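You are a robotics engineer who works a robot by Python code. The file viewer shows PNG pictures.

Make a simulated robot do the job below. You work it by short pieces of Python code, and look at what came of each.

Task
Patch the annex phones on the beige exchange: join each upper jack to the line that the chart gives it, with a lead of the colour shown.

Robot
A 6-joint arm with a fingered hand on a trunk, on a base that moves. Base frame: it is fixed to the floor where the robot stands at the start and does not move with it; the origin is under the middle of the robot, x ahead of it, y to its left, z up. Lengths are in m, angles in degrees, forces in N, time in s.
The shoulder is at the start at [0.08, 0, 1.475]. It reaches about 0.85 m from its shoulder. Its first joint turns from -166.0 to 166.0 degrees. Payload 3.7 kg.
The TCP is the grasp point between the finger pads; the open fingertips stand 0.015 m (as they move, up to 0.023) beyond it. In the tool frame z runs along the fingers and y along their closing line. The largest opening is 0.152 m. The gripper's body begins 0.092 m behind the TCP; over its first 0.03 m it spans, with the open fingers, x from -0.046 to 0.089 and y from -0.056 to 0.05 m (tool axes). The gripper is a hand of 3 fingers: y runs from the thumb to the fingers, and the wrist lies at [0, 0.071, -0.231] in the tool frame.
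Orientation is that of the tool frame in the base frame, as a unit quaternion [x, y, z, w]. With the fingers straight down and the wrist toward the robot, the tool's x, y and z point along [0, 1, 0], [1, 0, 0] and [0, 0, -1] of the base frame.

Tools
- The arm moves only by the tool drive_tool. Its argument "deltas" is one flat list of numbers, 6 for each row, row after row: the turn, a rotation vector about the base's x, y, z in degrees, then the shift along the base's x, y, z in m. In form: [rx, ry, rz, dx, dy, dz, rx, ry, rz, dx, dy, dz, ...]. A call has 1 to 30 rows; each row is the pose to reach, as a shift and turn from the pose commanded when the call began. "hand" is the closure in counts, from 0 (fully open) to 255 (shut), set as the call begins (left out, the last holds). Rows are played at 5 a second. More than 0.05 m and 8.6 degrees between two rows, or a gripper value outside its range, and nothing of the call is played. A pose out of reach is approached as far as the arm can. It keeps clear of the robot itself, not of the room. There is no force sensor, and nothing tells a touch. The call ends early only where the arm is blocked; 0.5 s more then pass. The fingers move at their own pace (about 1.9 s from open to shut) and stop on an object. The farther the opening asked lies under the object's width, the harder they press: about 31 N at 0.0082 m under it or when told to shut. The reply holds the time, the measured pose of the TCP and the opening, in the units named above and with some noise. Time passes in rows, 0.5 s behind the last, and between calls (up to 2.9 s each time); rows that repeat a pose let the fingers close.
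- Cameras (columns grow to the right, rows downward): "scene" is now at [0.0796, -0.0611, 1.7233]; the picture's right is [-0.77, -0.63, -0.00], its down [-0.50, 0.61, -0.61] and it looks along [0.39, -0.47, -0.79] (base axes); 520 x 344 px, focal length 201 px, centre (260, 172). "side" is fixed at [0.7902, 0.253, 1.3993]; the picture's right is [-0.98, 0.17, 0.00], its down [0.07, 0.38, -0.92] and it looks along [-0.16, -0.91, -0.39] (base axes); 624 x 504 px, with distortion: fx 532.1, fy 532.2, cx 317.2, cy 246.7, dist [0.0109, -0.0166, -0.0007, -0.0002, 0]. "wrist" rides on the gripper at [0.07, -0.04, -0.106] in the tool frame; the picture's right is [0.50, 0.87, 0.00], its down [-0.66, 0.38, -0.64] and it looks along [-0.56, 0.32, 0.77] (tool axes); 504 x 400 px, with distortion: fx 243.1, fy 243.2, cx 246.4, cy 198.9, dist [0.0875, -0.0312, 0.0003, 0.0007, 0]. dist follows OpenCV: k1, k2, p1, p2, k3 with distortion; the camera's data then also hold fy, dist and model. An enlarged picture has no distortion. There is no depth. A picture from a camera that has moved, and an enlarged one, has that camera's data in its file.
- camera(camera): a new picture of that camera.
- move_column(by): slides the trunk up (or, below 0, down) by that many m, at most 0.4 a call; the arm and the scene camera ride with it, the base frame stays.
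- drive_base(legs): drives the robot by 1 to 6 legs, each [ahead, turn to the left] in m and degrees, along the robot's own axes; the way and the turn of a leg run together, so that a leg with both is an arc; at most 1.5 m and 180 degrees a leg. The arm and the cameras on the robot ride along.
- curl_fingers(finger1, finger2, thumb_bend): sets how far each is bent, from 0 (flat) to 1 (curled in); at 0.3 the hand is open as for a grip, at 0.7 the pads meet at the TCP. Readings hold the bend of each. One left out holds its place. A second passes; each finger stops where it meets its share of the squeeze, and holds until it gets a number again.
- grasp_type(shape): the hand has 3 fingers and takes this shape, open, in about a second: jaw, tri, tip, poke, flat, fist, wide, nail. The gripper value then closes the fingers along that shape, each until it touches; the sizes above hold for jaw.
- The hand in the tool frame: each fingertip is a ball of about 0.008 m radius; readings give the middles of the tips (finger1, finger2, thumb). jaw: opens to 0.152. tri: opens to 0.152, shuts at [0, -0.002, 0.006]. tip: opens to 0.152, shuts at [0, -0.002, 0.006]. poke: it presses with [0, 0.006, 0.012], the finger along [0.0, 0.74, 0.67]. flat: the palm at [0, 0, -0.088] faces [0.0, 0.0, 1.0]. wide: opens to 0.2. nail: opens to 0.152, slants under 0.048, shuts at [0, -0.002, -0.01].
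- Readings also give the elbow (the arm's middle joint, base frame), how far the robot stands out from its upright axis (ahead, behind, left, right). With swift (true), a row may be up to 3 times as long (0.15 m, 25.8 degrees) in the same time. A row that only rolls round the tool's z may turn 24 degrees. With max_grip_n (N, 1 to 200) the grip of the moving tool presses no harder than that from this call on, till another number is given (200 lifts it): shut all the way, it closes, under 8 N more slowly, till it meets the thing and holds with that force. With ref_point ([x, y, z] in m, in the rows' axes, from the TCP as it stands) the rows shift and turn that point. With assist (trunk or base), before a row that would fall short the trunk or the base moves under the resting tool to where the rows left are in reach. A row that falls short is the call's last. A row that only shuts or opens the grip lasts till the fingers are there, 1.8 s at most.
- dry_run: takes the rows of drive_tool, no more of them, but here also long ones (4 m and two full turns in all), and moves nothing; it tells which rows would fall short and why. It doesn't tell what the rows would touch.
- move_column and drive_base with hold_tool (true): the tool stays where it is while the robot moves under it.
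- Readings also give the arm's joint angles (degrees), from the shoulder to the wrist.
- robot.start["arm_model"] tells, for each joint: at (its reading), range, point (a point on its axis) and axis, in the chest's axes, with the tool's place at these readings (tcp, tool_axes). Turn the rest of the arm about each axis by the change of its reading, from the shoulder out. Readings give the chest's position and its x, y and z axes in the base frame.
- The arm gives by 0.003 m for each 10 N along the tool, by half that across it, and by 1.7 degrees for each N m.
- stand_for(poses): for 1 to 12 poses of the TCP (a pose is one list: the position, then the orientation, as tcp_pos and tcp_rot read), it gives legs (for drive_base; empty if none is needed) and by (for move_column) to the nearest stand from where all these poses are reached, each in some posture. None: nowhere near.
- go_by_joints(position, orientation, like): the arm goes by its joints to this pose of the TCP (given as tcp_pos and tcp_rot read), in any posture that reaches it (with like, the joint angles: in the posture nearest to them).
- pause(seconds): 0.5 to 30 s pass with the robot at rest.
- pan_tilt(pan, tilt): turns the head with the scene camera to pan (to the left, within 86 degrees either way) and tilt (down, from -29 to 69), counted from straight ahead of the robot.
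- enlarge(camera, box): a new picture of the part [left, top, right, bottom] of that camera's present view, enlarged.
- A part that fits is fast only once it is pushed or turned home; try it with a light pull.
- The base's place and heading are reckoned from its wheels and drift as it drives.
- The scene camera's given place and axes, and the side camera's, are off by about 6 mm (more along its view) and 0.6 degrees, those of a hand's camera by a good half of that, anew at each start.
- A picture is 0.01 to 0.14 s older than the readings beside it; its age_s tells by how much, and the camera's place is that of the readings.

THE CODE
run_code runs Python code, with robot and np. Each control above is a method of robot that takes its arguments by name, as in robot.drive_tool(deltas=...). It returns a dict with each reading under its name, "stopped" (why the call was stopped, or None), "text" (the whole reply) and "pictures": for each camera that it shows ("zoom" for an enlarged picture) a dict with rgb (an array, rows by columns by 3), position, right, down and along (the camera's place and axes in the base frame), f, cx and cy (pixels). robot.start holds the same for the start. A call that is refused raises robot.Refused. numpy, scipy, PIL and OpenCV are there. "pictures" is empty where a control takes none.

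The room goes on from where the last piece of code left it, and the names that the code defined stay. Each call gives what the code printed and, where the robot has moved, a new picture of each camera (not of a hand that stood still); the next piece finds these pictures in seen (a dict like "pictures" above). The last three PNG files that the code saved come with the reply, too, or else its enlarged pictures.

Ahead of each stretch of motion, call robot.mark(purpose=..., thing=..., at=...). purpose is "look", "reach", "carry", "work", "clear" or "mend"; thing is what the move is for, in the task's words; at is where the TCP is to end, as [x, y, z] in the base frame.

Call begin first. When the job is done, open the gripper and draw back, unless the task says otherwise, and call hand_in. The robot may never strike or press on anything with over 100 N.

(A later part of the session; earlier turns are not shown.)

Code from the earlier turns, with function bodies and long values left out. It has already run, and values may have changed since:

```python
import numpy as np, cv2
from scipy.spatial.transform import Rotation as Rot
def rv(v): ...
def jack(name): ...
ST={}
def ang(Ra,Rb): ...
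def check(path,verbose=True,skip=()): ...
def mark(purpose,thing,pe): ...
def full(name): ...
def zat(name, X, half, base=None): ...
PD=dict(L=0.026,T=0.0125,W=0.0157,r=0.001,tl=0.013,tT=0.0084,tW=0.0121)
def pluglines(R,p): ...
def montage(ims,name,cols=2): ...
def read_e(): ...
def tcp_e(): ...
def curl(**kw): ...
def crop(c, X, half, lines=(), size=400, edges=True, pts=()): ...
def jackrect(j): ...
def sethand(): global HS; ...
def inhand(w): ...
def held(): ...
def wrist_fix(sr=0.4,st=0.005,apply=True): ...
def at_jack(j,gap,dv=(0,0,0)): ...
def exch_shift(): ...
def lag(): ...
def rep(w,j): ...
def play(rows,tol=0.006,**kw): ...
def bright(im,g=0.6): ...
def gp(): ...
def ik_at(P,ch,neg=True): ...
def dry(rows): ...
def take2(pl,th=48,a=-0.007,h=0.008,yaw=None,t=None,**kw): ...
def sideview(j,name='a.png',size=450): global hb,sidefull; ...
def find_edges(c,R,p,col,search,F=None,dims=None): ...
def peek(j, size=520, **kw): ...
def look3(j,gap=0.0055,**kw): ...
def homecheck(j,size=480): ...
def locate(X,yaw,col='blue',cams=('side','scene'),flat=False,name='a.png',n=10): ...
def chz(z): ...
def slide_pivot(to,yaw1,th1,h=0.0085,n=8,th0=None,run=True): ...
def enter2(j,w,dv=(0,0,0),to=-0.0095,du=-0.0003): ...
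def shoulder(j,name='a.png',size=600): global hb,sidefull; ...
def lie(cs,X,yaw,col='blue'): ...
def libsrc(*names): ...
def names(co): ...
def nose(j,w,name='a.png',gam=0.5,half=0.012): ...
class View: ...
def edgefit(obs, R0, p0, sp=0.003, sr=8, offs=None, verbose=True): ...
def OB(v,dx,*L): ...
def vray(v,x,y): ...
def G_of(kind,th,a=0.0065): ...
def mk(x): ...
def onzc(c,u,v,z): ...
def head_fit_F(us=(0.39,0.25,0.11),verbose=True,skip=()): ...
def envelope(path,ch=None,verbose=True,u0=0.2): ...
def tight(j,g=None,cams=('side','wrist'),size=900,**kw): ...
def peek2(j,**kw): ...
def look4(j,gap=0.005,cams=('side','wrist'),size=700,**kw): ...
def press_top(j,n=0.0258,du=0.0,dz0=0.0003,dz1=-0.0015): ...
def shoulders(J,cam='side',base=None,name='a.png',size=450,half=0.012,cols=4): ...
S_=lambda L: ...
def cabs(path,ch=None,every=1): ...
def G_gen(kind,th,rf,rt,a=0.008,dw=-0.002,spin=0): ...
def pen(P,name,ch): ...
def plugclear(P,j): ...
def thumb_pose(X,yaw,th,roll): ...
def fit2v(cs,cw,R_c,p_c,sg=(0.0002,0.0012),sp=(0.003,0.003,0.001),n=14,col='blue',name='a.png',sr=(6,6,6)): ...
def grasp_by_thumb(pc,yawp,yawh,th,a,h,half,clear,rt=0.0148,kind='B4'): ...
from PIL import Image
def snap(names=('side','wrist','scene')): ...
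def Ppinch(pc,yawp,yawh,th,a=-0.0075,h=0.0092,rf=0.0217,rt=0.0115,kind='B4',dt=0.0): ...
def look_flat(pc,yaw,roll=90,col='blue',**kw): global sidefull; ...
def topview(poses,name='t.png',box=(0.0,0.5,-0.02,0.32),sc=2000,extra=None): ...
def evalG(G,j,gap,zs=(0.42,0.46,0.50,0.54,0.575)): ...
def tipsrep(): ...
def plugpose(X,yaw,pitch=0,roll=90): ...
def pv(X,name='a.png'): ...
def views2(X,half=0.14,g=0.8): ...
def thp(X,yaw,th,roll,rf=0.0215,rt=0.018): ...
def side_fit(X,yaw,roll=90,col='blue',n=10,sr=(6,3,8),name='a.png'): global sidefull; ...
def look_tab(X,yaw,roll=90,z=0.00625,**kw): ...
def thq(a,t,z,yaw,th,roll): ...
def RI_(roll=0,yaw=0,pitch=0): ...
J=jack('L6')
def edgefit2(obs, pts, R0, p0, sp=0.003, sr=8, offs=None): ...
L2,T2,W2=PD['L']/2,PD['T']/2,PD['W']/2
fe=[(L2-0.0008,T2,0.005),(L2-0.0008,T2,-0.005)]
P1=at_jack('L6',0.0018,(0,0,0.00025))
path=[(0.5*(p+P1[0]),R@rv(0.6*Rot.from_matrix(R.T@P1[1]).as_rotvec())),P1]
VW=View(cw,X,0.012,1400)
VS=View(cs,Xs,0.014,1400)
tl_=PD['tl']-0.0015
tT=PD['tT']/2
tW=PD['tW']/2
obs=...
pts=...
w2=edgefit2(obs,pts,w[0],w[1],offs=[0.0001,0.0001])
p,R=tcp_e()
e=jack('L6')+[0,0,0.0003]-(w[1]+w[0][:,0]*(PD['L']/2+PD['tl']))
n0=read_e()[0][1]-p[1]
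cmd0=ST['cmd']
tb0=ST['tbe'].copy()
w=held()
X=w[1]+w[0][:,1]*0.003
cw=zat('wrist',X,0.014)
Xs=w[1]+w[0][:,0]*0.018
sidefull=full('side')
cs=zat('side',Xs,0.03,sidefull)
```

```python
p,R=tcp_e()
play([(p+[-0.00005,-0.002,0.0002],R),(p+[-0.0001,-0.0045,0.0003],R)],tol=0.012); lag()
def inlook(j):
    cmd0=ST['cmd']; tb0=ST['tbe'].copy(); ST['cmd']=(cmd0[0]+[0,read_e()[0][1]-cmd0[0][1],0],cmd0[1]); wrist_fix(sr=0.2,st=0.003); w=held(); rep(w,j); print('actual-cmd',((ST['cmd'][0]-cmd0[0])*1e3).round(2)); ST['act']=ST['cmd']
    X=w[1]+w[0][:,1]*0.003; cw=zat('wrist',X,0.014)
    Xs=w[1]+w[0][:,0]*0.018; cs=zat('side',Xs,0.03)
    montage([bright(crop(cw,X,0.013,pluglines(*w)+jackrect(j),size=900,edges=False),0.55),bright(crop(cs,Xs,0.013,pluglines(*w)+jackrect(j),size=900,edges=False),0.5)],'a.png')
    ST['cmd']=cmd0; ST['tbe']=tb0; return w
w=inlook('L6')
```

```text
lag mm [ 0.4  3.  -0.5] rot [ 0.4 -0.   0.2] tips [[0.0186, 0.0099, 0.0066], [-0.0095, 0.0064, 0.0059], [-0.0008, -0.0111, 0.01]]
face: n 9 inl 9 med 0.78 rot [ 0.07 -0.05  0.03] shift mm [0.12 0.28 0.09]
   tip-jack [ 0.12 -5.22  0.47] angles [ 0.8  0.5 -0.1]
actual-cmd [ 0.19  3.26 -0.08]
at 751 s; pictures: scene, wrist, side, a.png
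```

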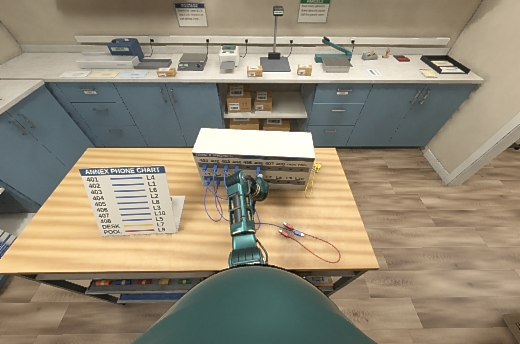

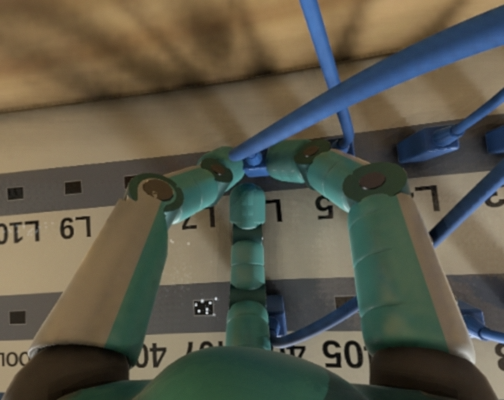

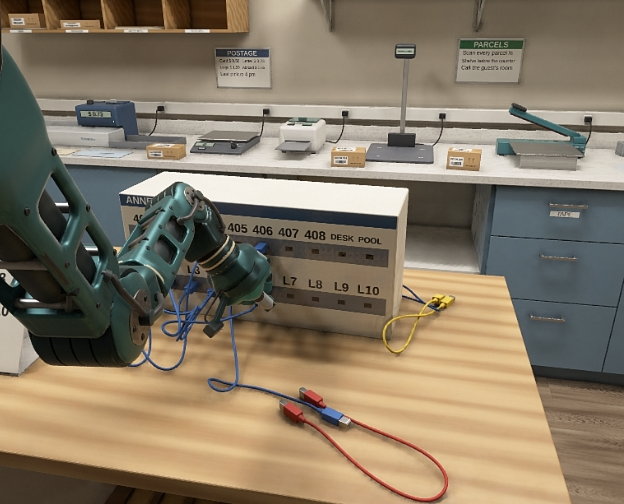

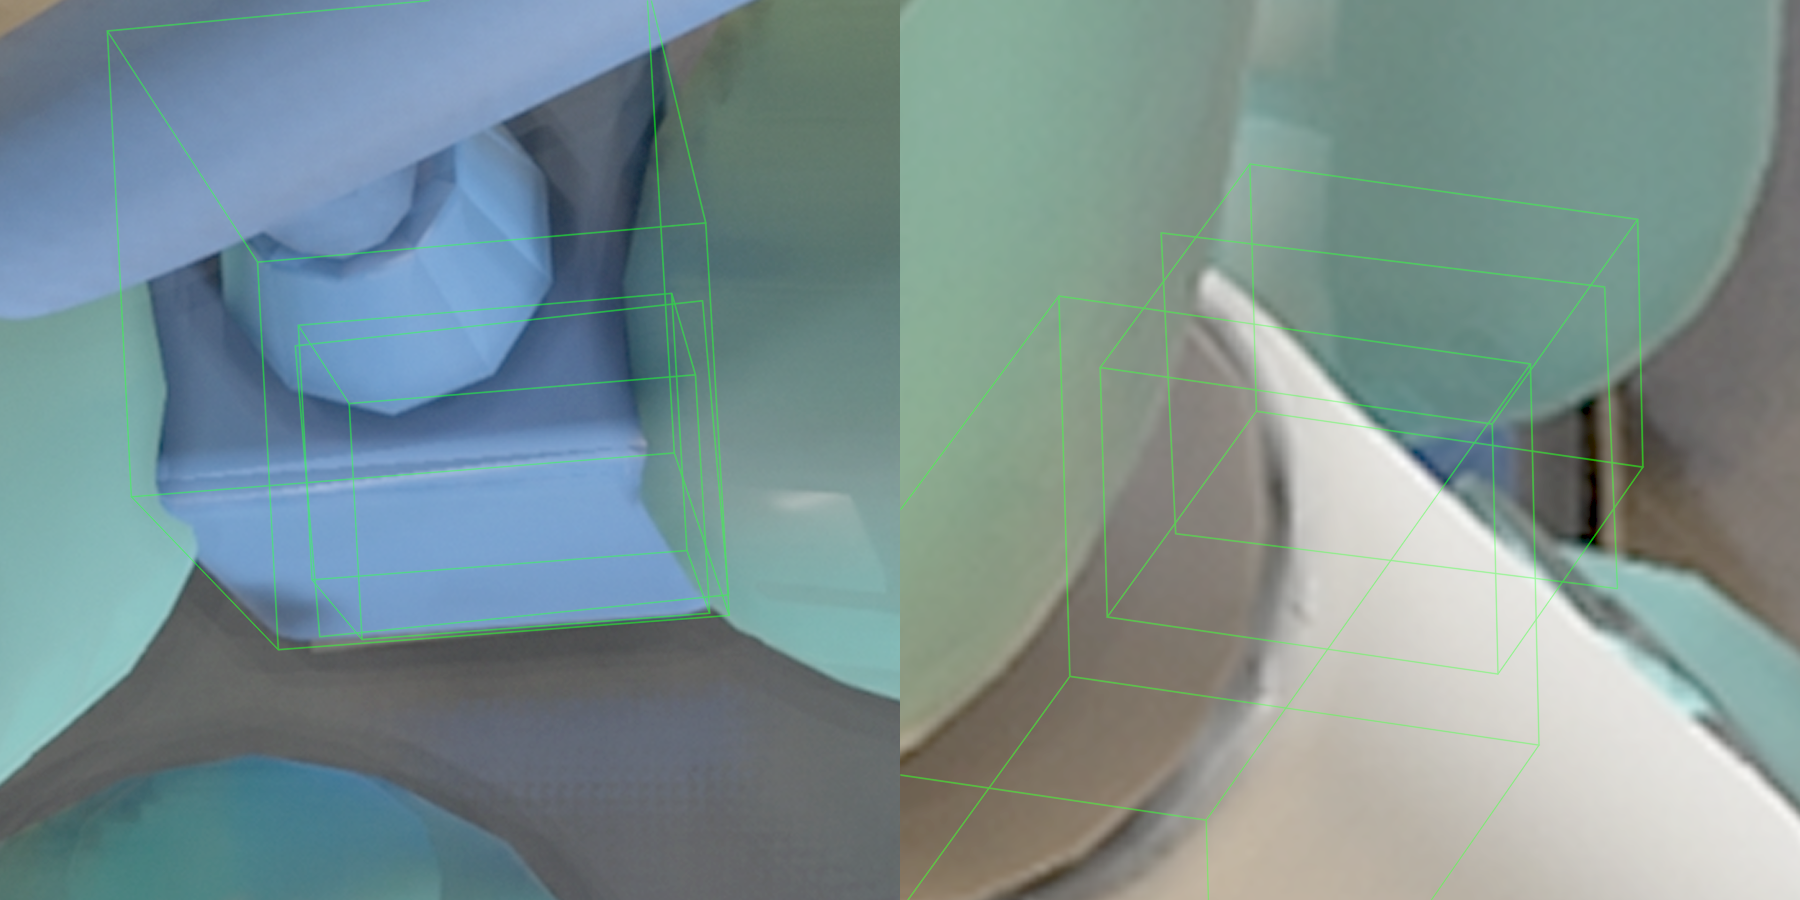

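```python
rows=[]
for f_,gap in ((0.5,-0.0082),(1,-0.0085),(1,-0.0098)):
    ST['RI']=RI_(1.6+1.0*f_,0.45,1.3+3.0*f_); rows.append(at_jack('L6',gap,(0,0,0.0004+0.0001*f_)))
    print(((rows[-1][0]-tcp_e()[0])*1e3).round(2),round(ang(rows[-1][1],tcp_e()[1]),2),plugclear(rows[-1],'406'),plugclear(rows[-1],'L5'))
print(check(rows)[0])
play(rows,tol=0.012); lag(); w=inlook('L6')
```

```text
[ 0.03  0.65 -1.27] 1.63 (-1, 18) (9, 8)
[-0.04  0.66 -2.32] 3.21 (1, 18) (9, 8)
[-0.04 -0.64 -2.32] 3.21 (0, 18) (8, 8)
ok qmin [ -9.  22.  77. -35. -88. -26.] qmax [ -9.  23.  77. -35. -87. -25.] end [ -9.  23.  77. -35. -87. -25.] jump 2.1 {'table': 55, 'exch': 10, 'chart': 232, 'plugs': -4}
True
lag mm [-0.5  2.3  1.4] rot [ 0.3  0.3 -0.1] tips [[0.0186, 0.0099, 0.0066], [-0.0095, 0.0064, 0.0059], [-0.0008, -0.0111, 0.01]]
face: n 8 inl 8 med 0.66 rot [-0.07  0.36 -0.19] shift mm [1.25 0.12 0.1 ]
   tip-jack [ 0.58 -7.33  0.88] angles [-0.4 -0.2  0.1]
actual-cmd [0.78 2.5  0.37]
at 752 s; pictures: scene, wrist, side, a.png
```

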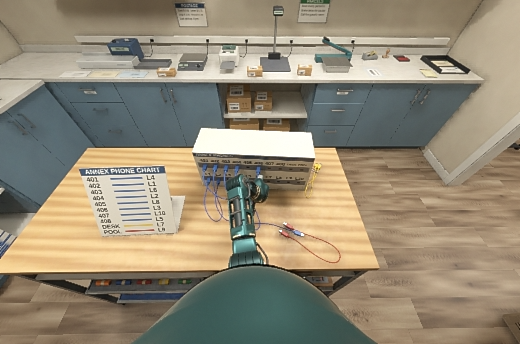

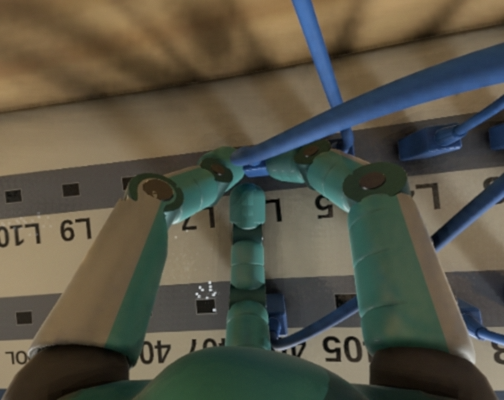

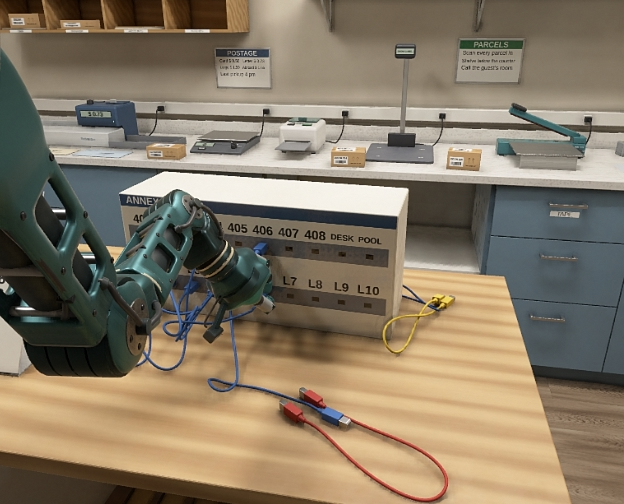

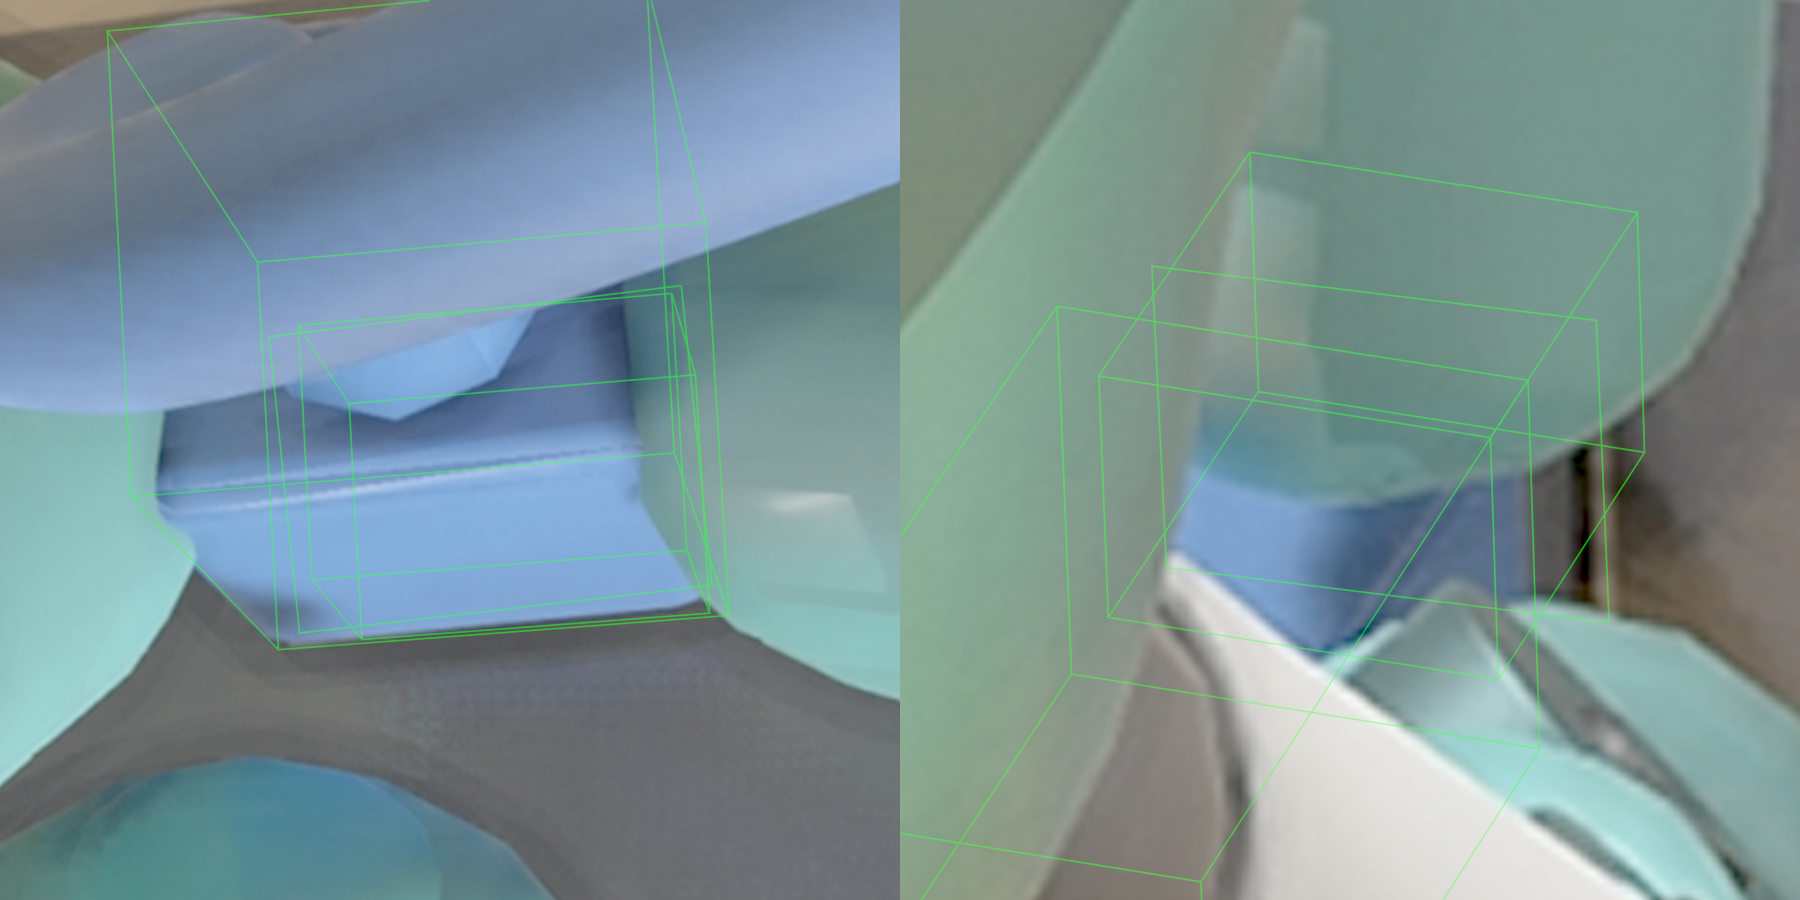

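```python
p,R=tcp_e()
play([(p+[-0.0003,-0.0022,-0.0002],R)],tol=0.012); lag(); w=inlook('L6')
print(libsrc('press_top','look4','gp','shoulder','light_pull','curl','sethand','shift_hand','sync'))
```

```text
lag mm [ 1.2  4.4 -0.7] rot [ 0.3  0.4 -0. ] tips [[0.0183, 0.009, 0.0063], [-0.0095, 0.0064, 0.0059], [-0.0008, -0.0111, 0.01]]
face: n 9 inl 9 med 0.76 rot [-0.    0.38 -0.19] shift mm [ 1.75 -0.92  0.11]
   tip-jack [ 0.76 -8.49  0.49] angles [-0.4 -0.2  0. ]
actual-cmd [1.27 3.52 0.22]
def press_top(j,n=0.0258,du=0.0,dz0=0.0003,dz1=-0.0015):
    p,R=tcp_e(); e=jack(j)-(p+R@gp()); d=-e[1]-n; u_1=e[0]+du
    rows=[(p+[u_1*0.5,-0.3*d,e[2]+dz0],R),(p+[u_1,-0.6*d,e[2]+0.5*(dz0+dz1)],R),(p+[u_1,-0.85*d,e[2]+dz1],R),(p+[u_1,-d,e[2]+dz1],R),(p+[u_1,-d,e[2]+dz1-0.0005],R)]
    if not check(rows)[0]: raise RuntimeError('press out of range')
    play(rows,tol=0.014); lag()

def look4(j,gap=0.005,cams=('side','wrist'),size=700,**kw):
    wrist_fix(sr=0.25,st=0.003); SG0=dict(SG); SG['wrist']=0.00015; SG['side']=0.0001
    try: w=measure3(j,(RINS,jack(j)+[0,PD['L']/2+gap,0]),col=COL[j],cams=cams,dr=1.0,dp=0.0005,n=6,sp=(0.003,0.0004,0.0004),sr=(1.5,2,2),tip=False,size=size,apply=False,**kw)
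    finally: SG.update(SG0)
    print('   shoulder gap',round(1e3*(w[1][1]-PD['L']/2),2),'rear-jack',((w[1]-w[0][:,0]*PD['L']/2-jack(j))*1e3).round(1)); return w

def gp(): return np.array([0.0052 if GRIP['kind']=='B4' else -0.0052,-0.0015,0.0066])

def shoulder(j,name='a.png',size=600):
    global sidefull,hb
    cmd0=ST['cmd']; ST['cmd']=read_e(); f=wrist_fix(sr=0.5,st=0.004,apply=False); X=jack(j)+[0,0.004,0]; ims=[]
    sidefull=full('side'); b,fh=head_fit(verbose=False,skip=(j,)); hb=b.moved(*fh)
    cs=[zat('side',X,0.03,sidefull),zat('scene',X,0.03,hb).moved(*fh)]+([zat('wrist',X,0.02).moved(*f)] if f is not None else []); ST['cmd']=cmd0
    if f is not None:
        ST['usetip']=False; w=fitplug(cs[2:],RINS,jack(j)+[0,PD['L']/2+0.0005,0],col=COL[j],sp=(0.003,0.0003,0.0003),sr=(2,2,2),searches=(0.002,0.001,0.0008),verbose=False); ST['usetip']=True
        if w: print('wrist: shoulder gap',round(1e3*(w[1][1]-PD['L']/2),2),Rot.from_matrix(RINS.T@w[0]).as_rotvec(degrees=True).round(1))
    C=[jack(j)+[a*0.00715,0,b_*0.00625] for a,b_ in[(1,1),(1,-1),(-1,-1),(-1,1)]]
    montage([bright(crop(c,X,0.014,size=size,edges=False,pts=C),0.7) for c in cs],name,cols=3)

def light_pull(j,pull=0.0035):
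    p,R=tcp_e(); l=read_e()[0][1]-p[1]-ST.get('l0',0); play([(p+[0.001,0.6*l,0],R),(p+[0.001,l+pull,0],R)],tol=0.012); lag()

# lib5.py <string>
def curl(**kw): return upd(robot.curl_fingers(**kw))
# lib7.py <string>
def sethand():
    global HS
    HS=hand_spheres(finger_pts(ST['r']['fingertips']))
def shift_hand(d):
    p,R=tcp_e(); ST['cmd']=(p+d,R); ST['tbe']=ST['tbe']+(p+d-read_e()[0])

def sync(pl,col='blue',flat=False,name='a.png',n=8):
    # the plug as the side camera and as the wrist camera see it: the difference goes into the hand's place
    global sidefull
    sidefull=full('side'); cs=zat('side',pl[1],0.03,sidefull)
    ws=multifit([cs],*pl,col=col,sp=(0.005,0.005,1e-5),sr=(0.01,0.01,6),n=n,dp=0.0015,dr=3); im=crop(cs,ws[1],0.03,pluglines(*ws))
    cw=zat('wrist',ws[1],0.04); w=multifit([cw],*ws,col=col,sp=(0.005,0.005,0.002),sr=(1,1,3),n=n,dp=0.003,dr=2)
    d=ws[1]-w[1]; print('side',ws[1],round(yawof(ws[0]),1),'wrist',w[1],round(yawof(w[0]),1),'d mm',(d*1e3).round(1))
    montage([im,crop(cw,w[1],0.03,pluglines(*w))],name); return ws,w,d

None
at 753 s; pictures: scene, wrist, side, a.png
```

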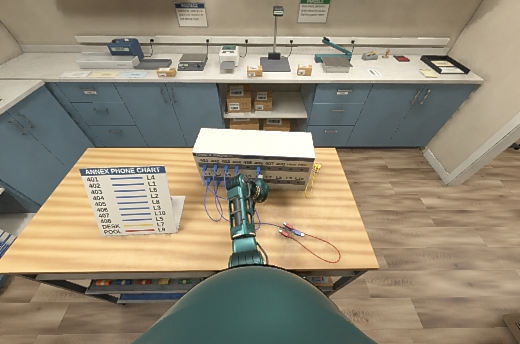

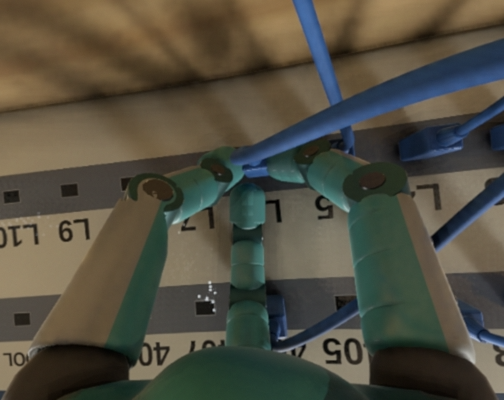

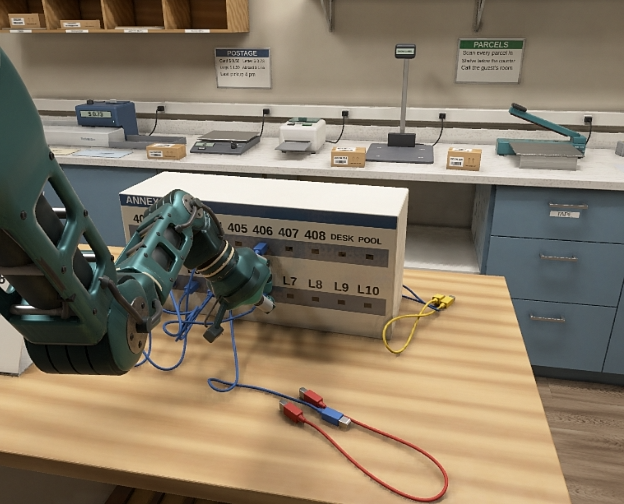

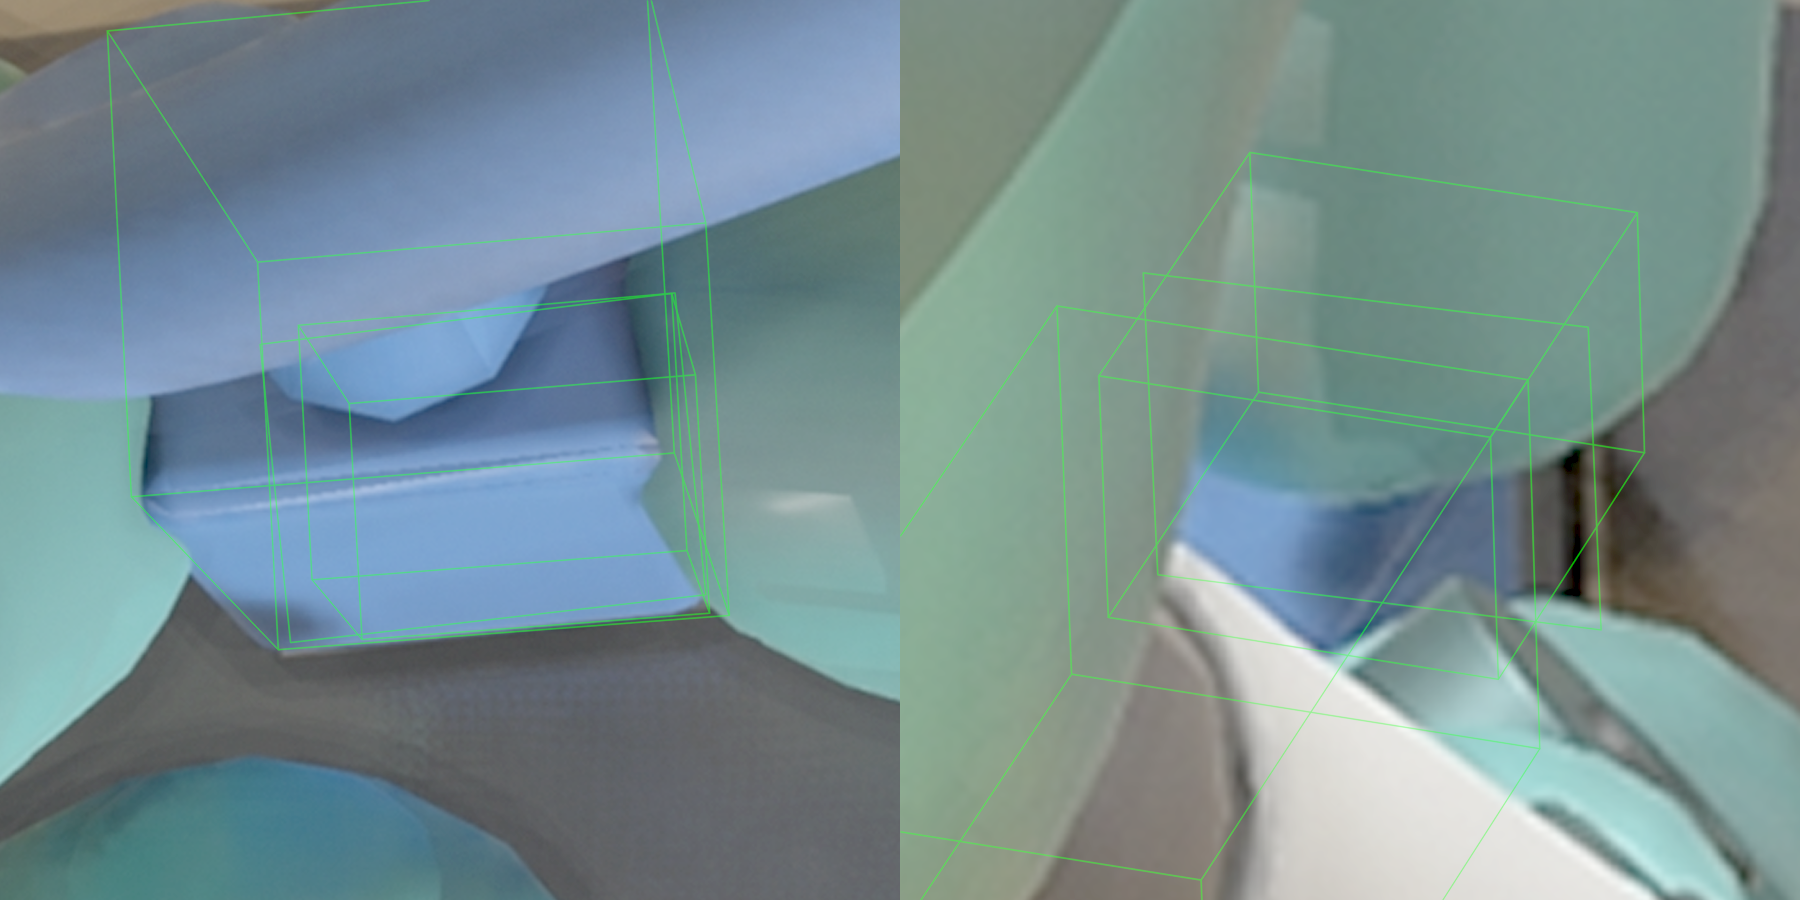

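```python
p,R=tcp_e()
play([(p+[0.0004,0.0022,0],R)],tol=0.012); lag()
curl(finger1=0.612,finger2=0.66,thumb_bend=0.665); tipsrep(); sethand()
p,R=tcp_e(); print('gp-jack',((p+R@gp()-jack('L6'))*1e3).round(1))
T=np.array(ST['r']['fingertips'])@R.T+p; print(((T-jack('L6'))*1e3).round(1))
w=look4('L6',gap=0.0058)
p,R=tcp_e(); print('gp-jack',((p+R@gp()-jack('L6'))*1e3).round(1))
```

```text
lag mm [ 1.4  2.2 -0.8] rot [ 0.4  0.2 -0.1] tips [[0.0183, 0.009, 0.0063], [-0.0106, 0.0057, 0.0059], [-0.0008, -0.0111, 0.01]]
[0.61, 0.66, 0.67] [[22.7, 12.8, 5.9], [-14.1, 8.2, 5.6], [-0.2, -17.4, 7.4]] apart 37.9
gp-jack [-3.2 28.8  3.5]
[[ 19.1  31.4   0.2]
 [ -8.1  16.2  20.4]
 [-18.8  32.5  -1.3]]
face: n 10 inl 10 med 0.59 rot [-0.04  0.22 -0.17] shift mm [ 2.39  0.27 -0.5 ]
score 28.5 n [7, 31] med 0.71 offsets [[0.1, 0.0, -0.0], [-0.2, -0.1, 0.1]]
   tip-jack [ 0.42 -6.85  0.6 ] angles [-2.  -1.3 -1.5]
   pinch in plug [[-12.5, 0.7, -19.9], [-13.1, -0.1, 18.0]]
   shoulder gap 5.81 rear-jack [ 1.1 33.1 -1.3]
gp-jack [-1.2 29.1  3.1]
at 754 s; pictures: scene, wrist, side, a.png
```

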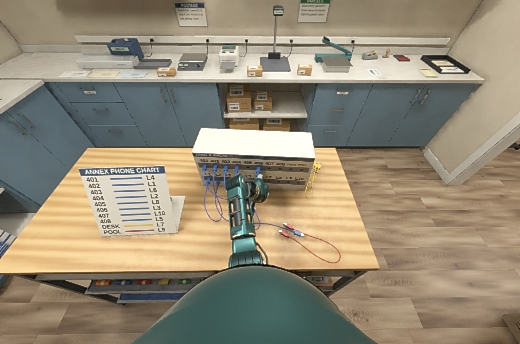

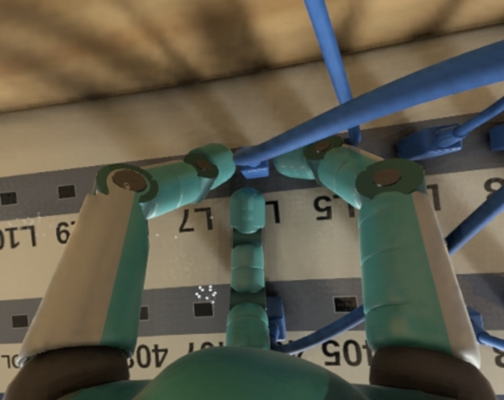

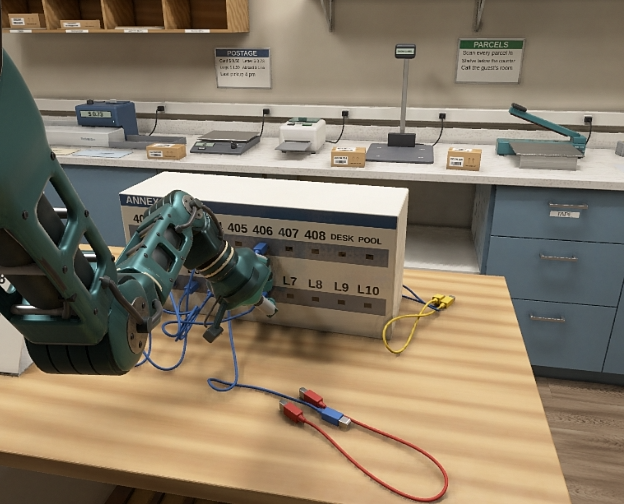

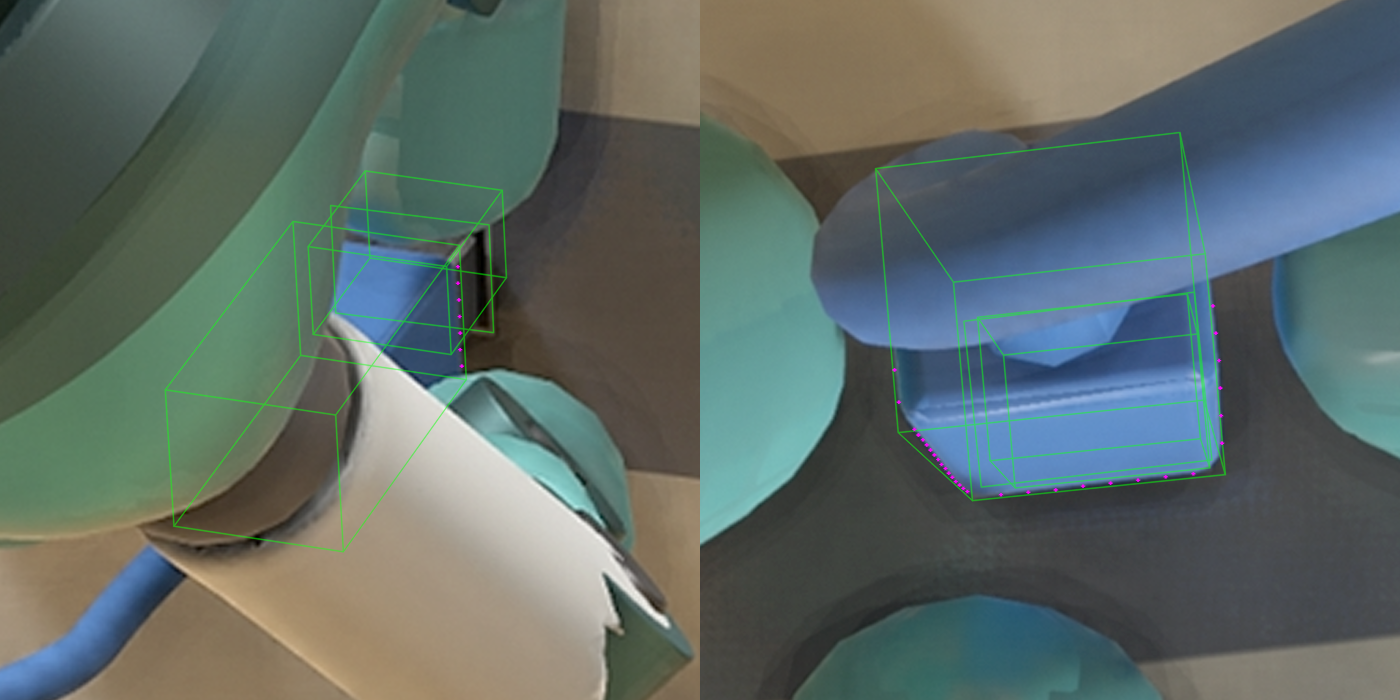

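```python
p,R=tcp_e(); e=jack('L6')+[0.0008,0.0432,0.0002]-(p+R@gp()); print(e*1e3)
mark('work','blue lead for 403-L6: press home in L6',p+e)
rows=[(p+e*[0.3,0.5,0.3],R),(p+e,R)]; print(check(rows)[0]); play(rows); lag()
w=look4('L6',gap=0.0058)
p,R=tcp_e(); print('gp-jack',((p+R@gp()-jack('L6'))*1e3).round(1))
```

```text
[ 2.005  14.1057 -2.9427]
ok qmin [-10.  20.  78. -35. -88. -25.] qmax [ -9.  21.  80. -35. -87. -25.] end [-10.  20.  80. -35. -88. -25.] jump 1.7 {'table': 50, 'exch': 16, 'chart': 230, 'plugs': -2}
True
lag mm [-1.7 -0.1  2.2] rot [0.3 0.2 0. ] tips [[0.0214, 0.0114, 0.006], [-0.0141, 0.0082, 0.0056], [-0.0001, -0.0158, 0.0072]]
face: n 9 inl 9 med 0.43 rot [ 0.    0.09 -0.06] shift mm [-0.58  0.29  0.88]
score 34.2 n [12, 30] med 0.37 offsets [[0.1, 0.0, 0.0], [-0.3, -0.0, 0.0]]
   tip-jack [-0.25 -5.98  0.67] angles [-2.5 -2.7 -0.9]
   pinch in plug [[-26.4, -0.0, -18.4], [-25.9, -0.4, 16.3]]
   shoulder gap 6.66 rear-jack [ 1.4 33.9 -1.6]
gp-jack [ 0.  43.5  1.1]
at 755 s; pictures: scene, wrist, side, a.png
```

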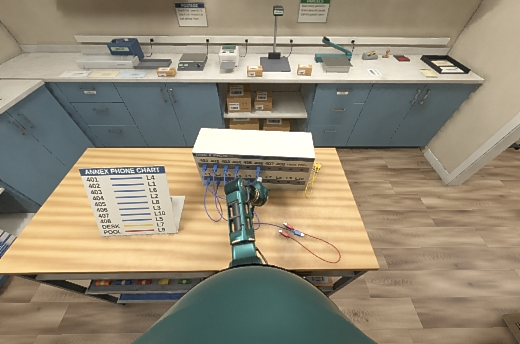

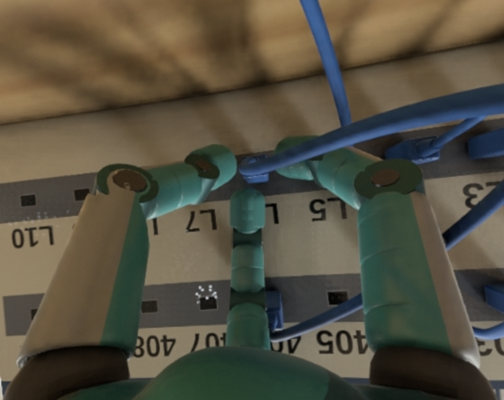

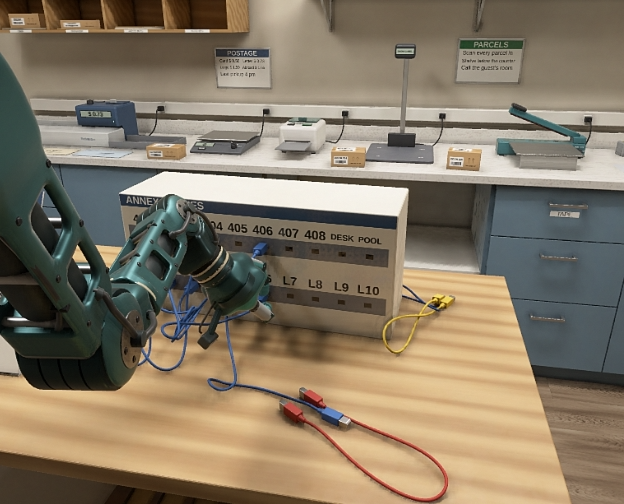

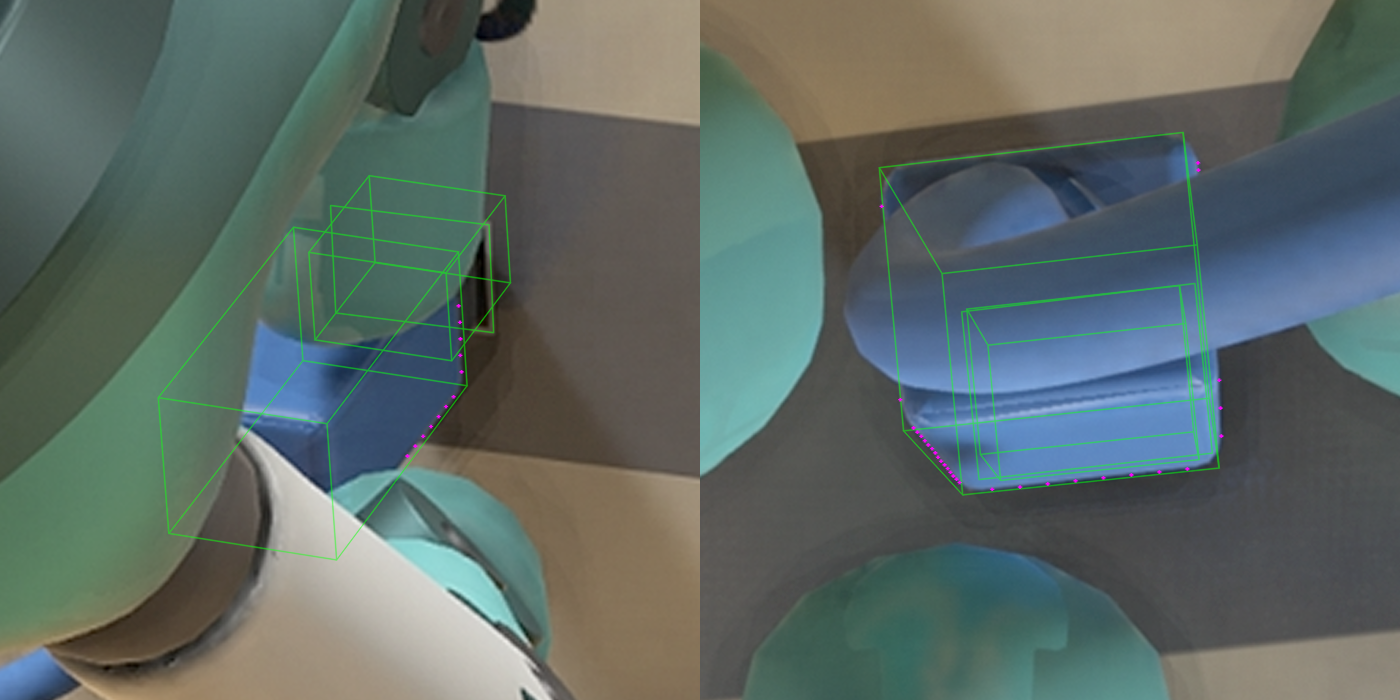

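```python
curl(finger1=0.74,thumb_bend=0.70); tipsrep(); sethand()
w=look4('L6',gap=0.0062)
p,R=tcp_e(); print('gp-jack',((p+R@gp()-jack('L6'))*1e3).round(1))
```

```text
[0.69, 0.66, 0.7] [[8.9, 4.9, 5.5], [-14.1, 8.2, 5.6], [-0.1, -9.6, 7.0]] apart 17.1
face: n 8 inl 8 med 0.67 rot [ 0.02 -0.01  0.11] shift mm [ 1.02  0.94 -0.06]
score 15.4 n [12, 6] med 0.29 offsets [[0.1, -0.0, 0.1], [-0.2, 0.0, -0.1]]
   tip-jack [ 0.45 -6.48 -0.39] angles [-2.7  2.2 -3.6]
   pinch in plug [[-23.9, 3.5, -10.4], [-25.6, 1.2, 6.5]]
   shoulder gap 6.19 rear-jack [-1.3 33.5 -0.9]
gp-jack [ 1.3 44.4  1. ]
at 756 s; pictures: scene, wrist, side, a.png
```

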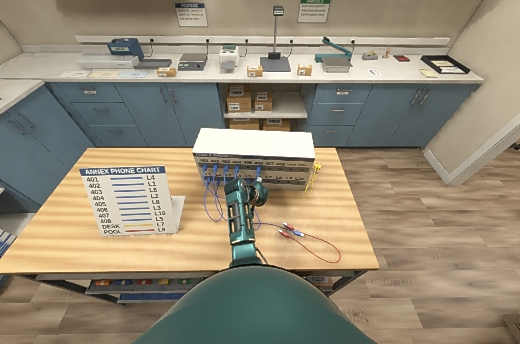

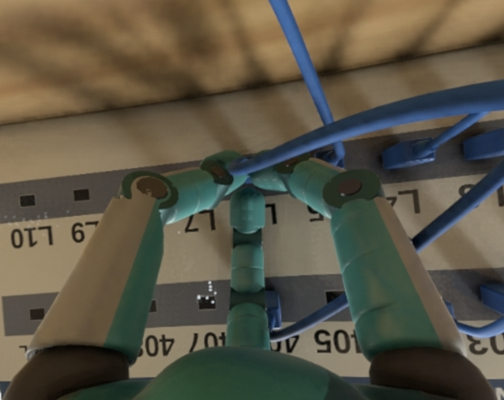

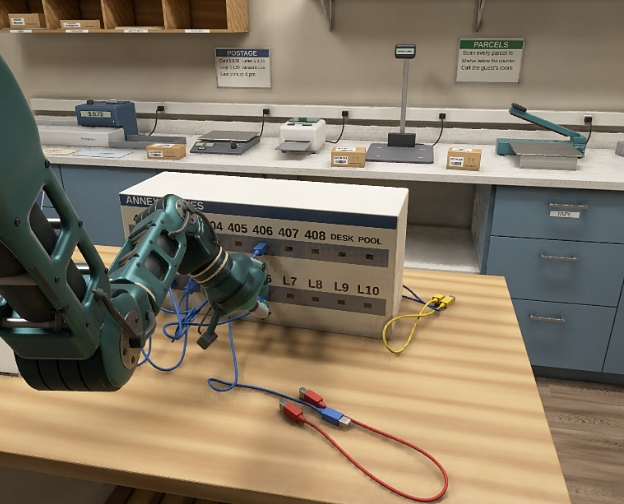

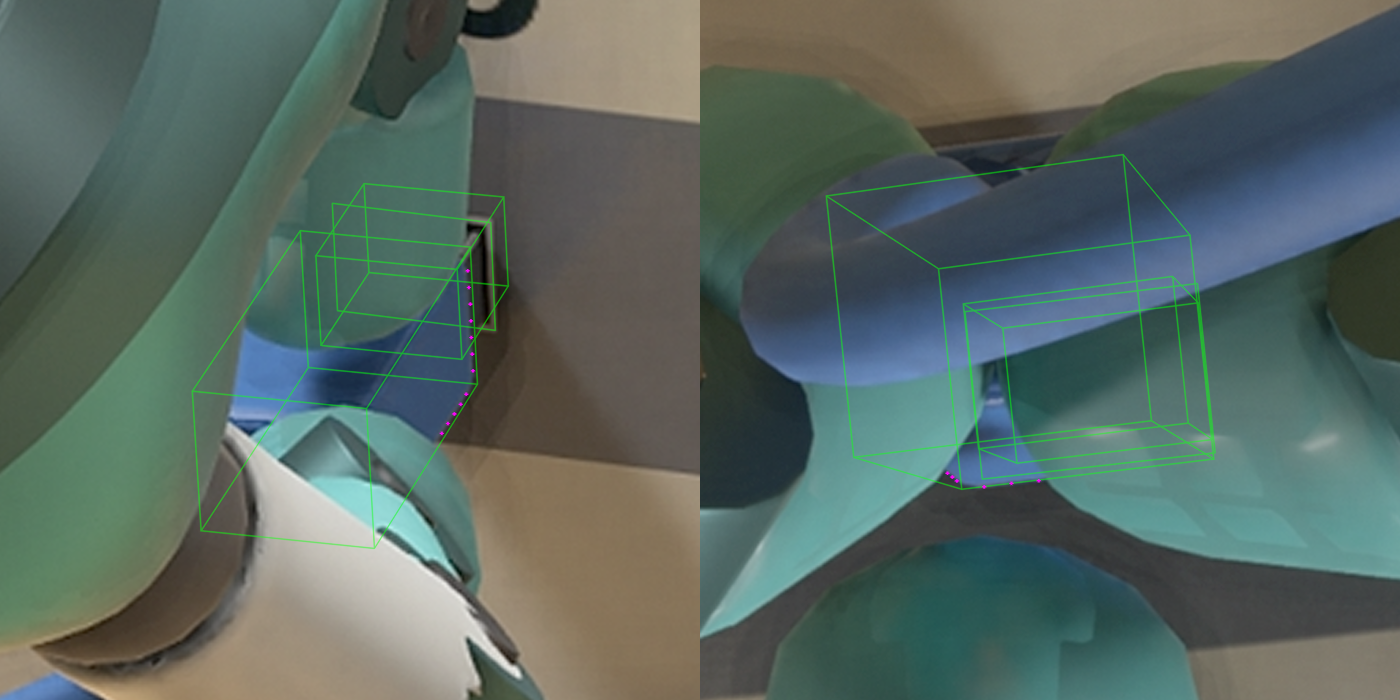

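```python
press_top('L6',du=0.0003); tipsrep(); shoulder('L6')
```

```text
ok qmin [ -9.  21.  75. -35. -87. -25.] qmax [ -9.  23.  79. -35. -86. -24.] end [ -9.  23.  75. -35. -86. -24.] jump 1.8 {'table': 52, 'exch': 5, 'chart': 227, 'plugs': -3}
off target [ 0.002   0.0141 -0.0004] 1.41
Traceback (most recent call last):
  File "code500", line 1, in <module>
    press_top('L6',du=0.0003); tipsrep(); shoulder('L6')
    ~~~~~~~~~^^^^^^^^^^^^^^^^
  File "code368", line 5, in press_top
    play(rows,tol=0.014); lag()
    ~~~~^^^^^^^^^^^^^^^^
  File "code70", line 15, in play
    if r['stopped'] or np.linalg.norm(err)>0.014: raise RuntimeError('off target')
                                                  ^^^^^^^^^^^^^^^^^^^^^^^^^^^^^^^^
RuntimeError: off target
at 757 s; pictures: scene, wrist, side
```

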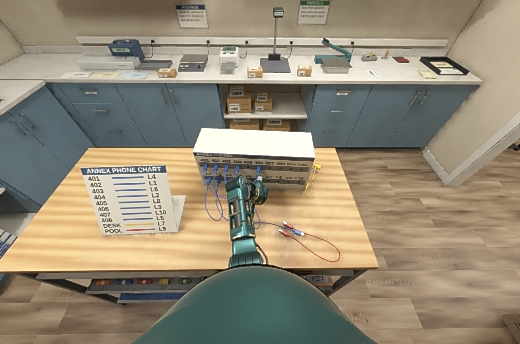

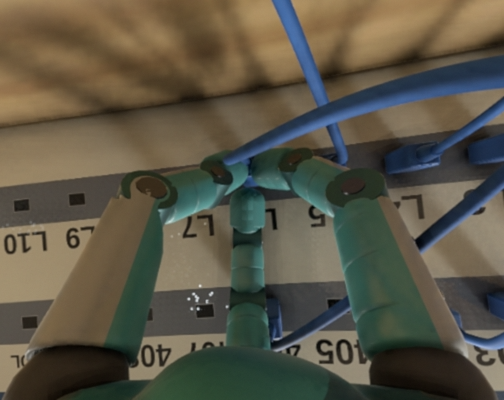

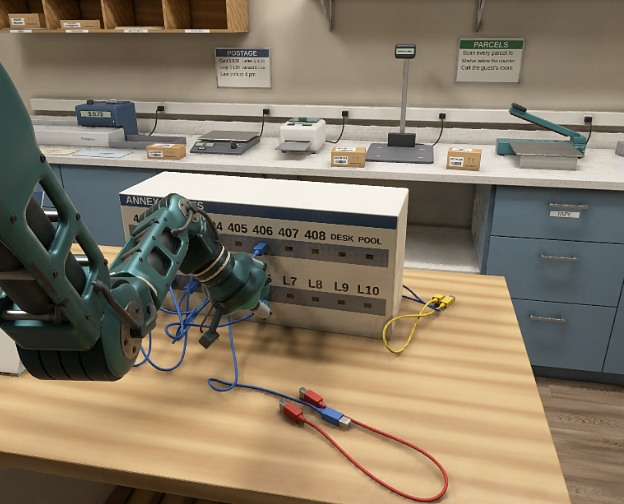

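```python
lag(); tipsrep(); print(ST['r']['stopped'])
cmd0=ST['cmd']; tb0=ST['tbe'].copy(); ST['cmd']=read_e()
w=look4('L6',gap=0.005,size=900)
p,R=tcp_e(); print('gp-jack',((p+R@gp()-jack('L6'))*1e3).round(1)); T=np.array(ST['r']['fingertips'])@R.T+p; print(((T-jack('L6'))*1e3).round(1))
ST['act']=ST['cmd']; ST['cmd']=cmd0; ST['tbe']=tb0
X=jack('L6')+[0,0.015,0]; cs=zat('side',X,0.03); Image.fromarray(bright(crop(cs,X,0.022,size=1300,edges=False),0.6)).save('b.png')
print(exch_shift() if 'exch_shift' in globals() else '')
```

```text
lag mm [ 2.  14.1 -0.4] rot [1.3 0.1 0.5] tips [[0.0101, 0.0064, 0.005], [-0.0141, 0.0082, 0.0056], [-0.0001, -0.0096, 0.007]]
[0.69, 0.66, 0.7] [[10.1, 6.4, 5.0], [-14.1, 8.2, 5.6], [-0.1, -9.6, 7.0]] apart 19.1
None
face: n 8 inl 8 med 0.39 rot [-0.47 -0.06 -0.14] shift mm [-1.04  0.88 -0.42]
score 20.8 n [9, 16] med 0.22 offsets [[0.1, -0.0, 0.1], [-0.3, 0.0, -0.0]]
   tip-jack [-1.91 -6.44 -0.98] angles [-3.6 -5.2 -3.4]
   pinch in plug [[-21.9, 1.7, -8.0], [-20.9, -1.2, 10.8]]
   shoulder gap 6.16 rear-jack [ 1.5 33.4 -1.5]
gp-jack [ 0.9 40.8 -1.8]
[[10.2 40.9 -0.1]
 [-3.8 28.  14.9]
 [-8.7 41.5 -2.7]]
exchange seen shifted by mm [0.02 0.   0.02] 25
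None
at 757 s; pictures: a.png, b.png
```

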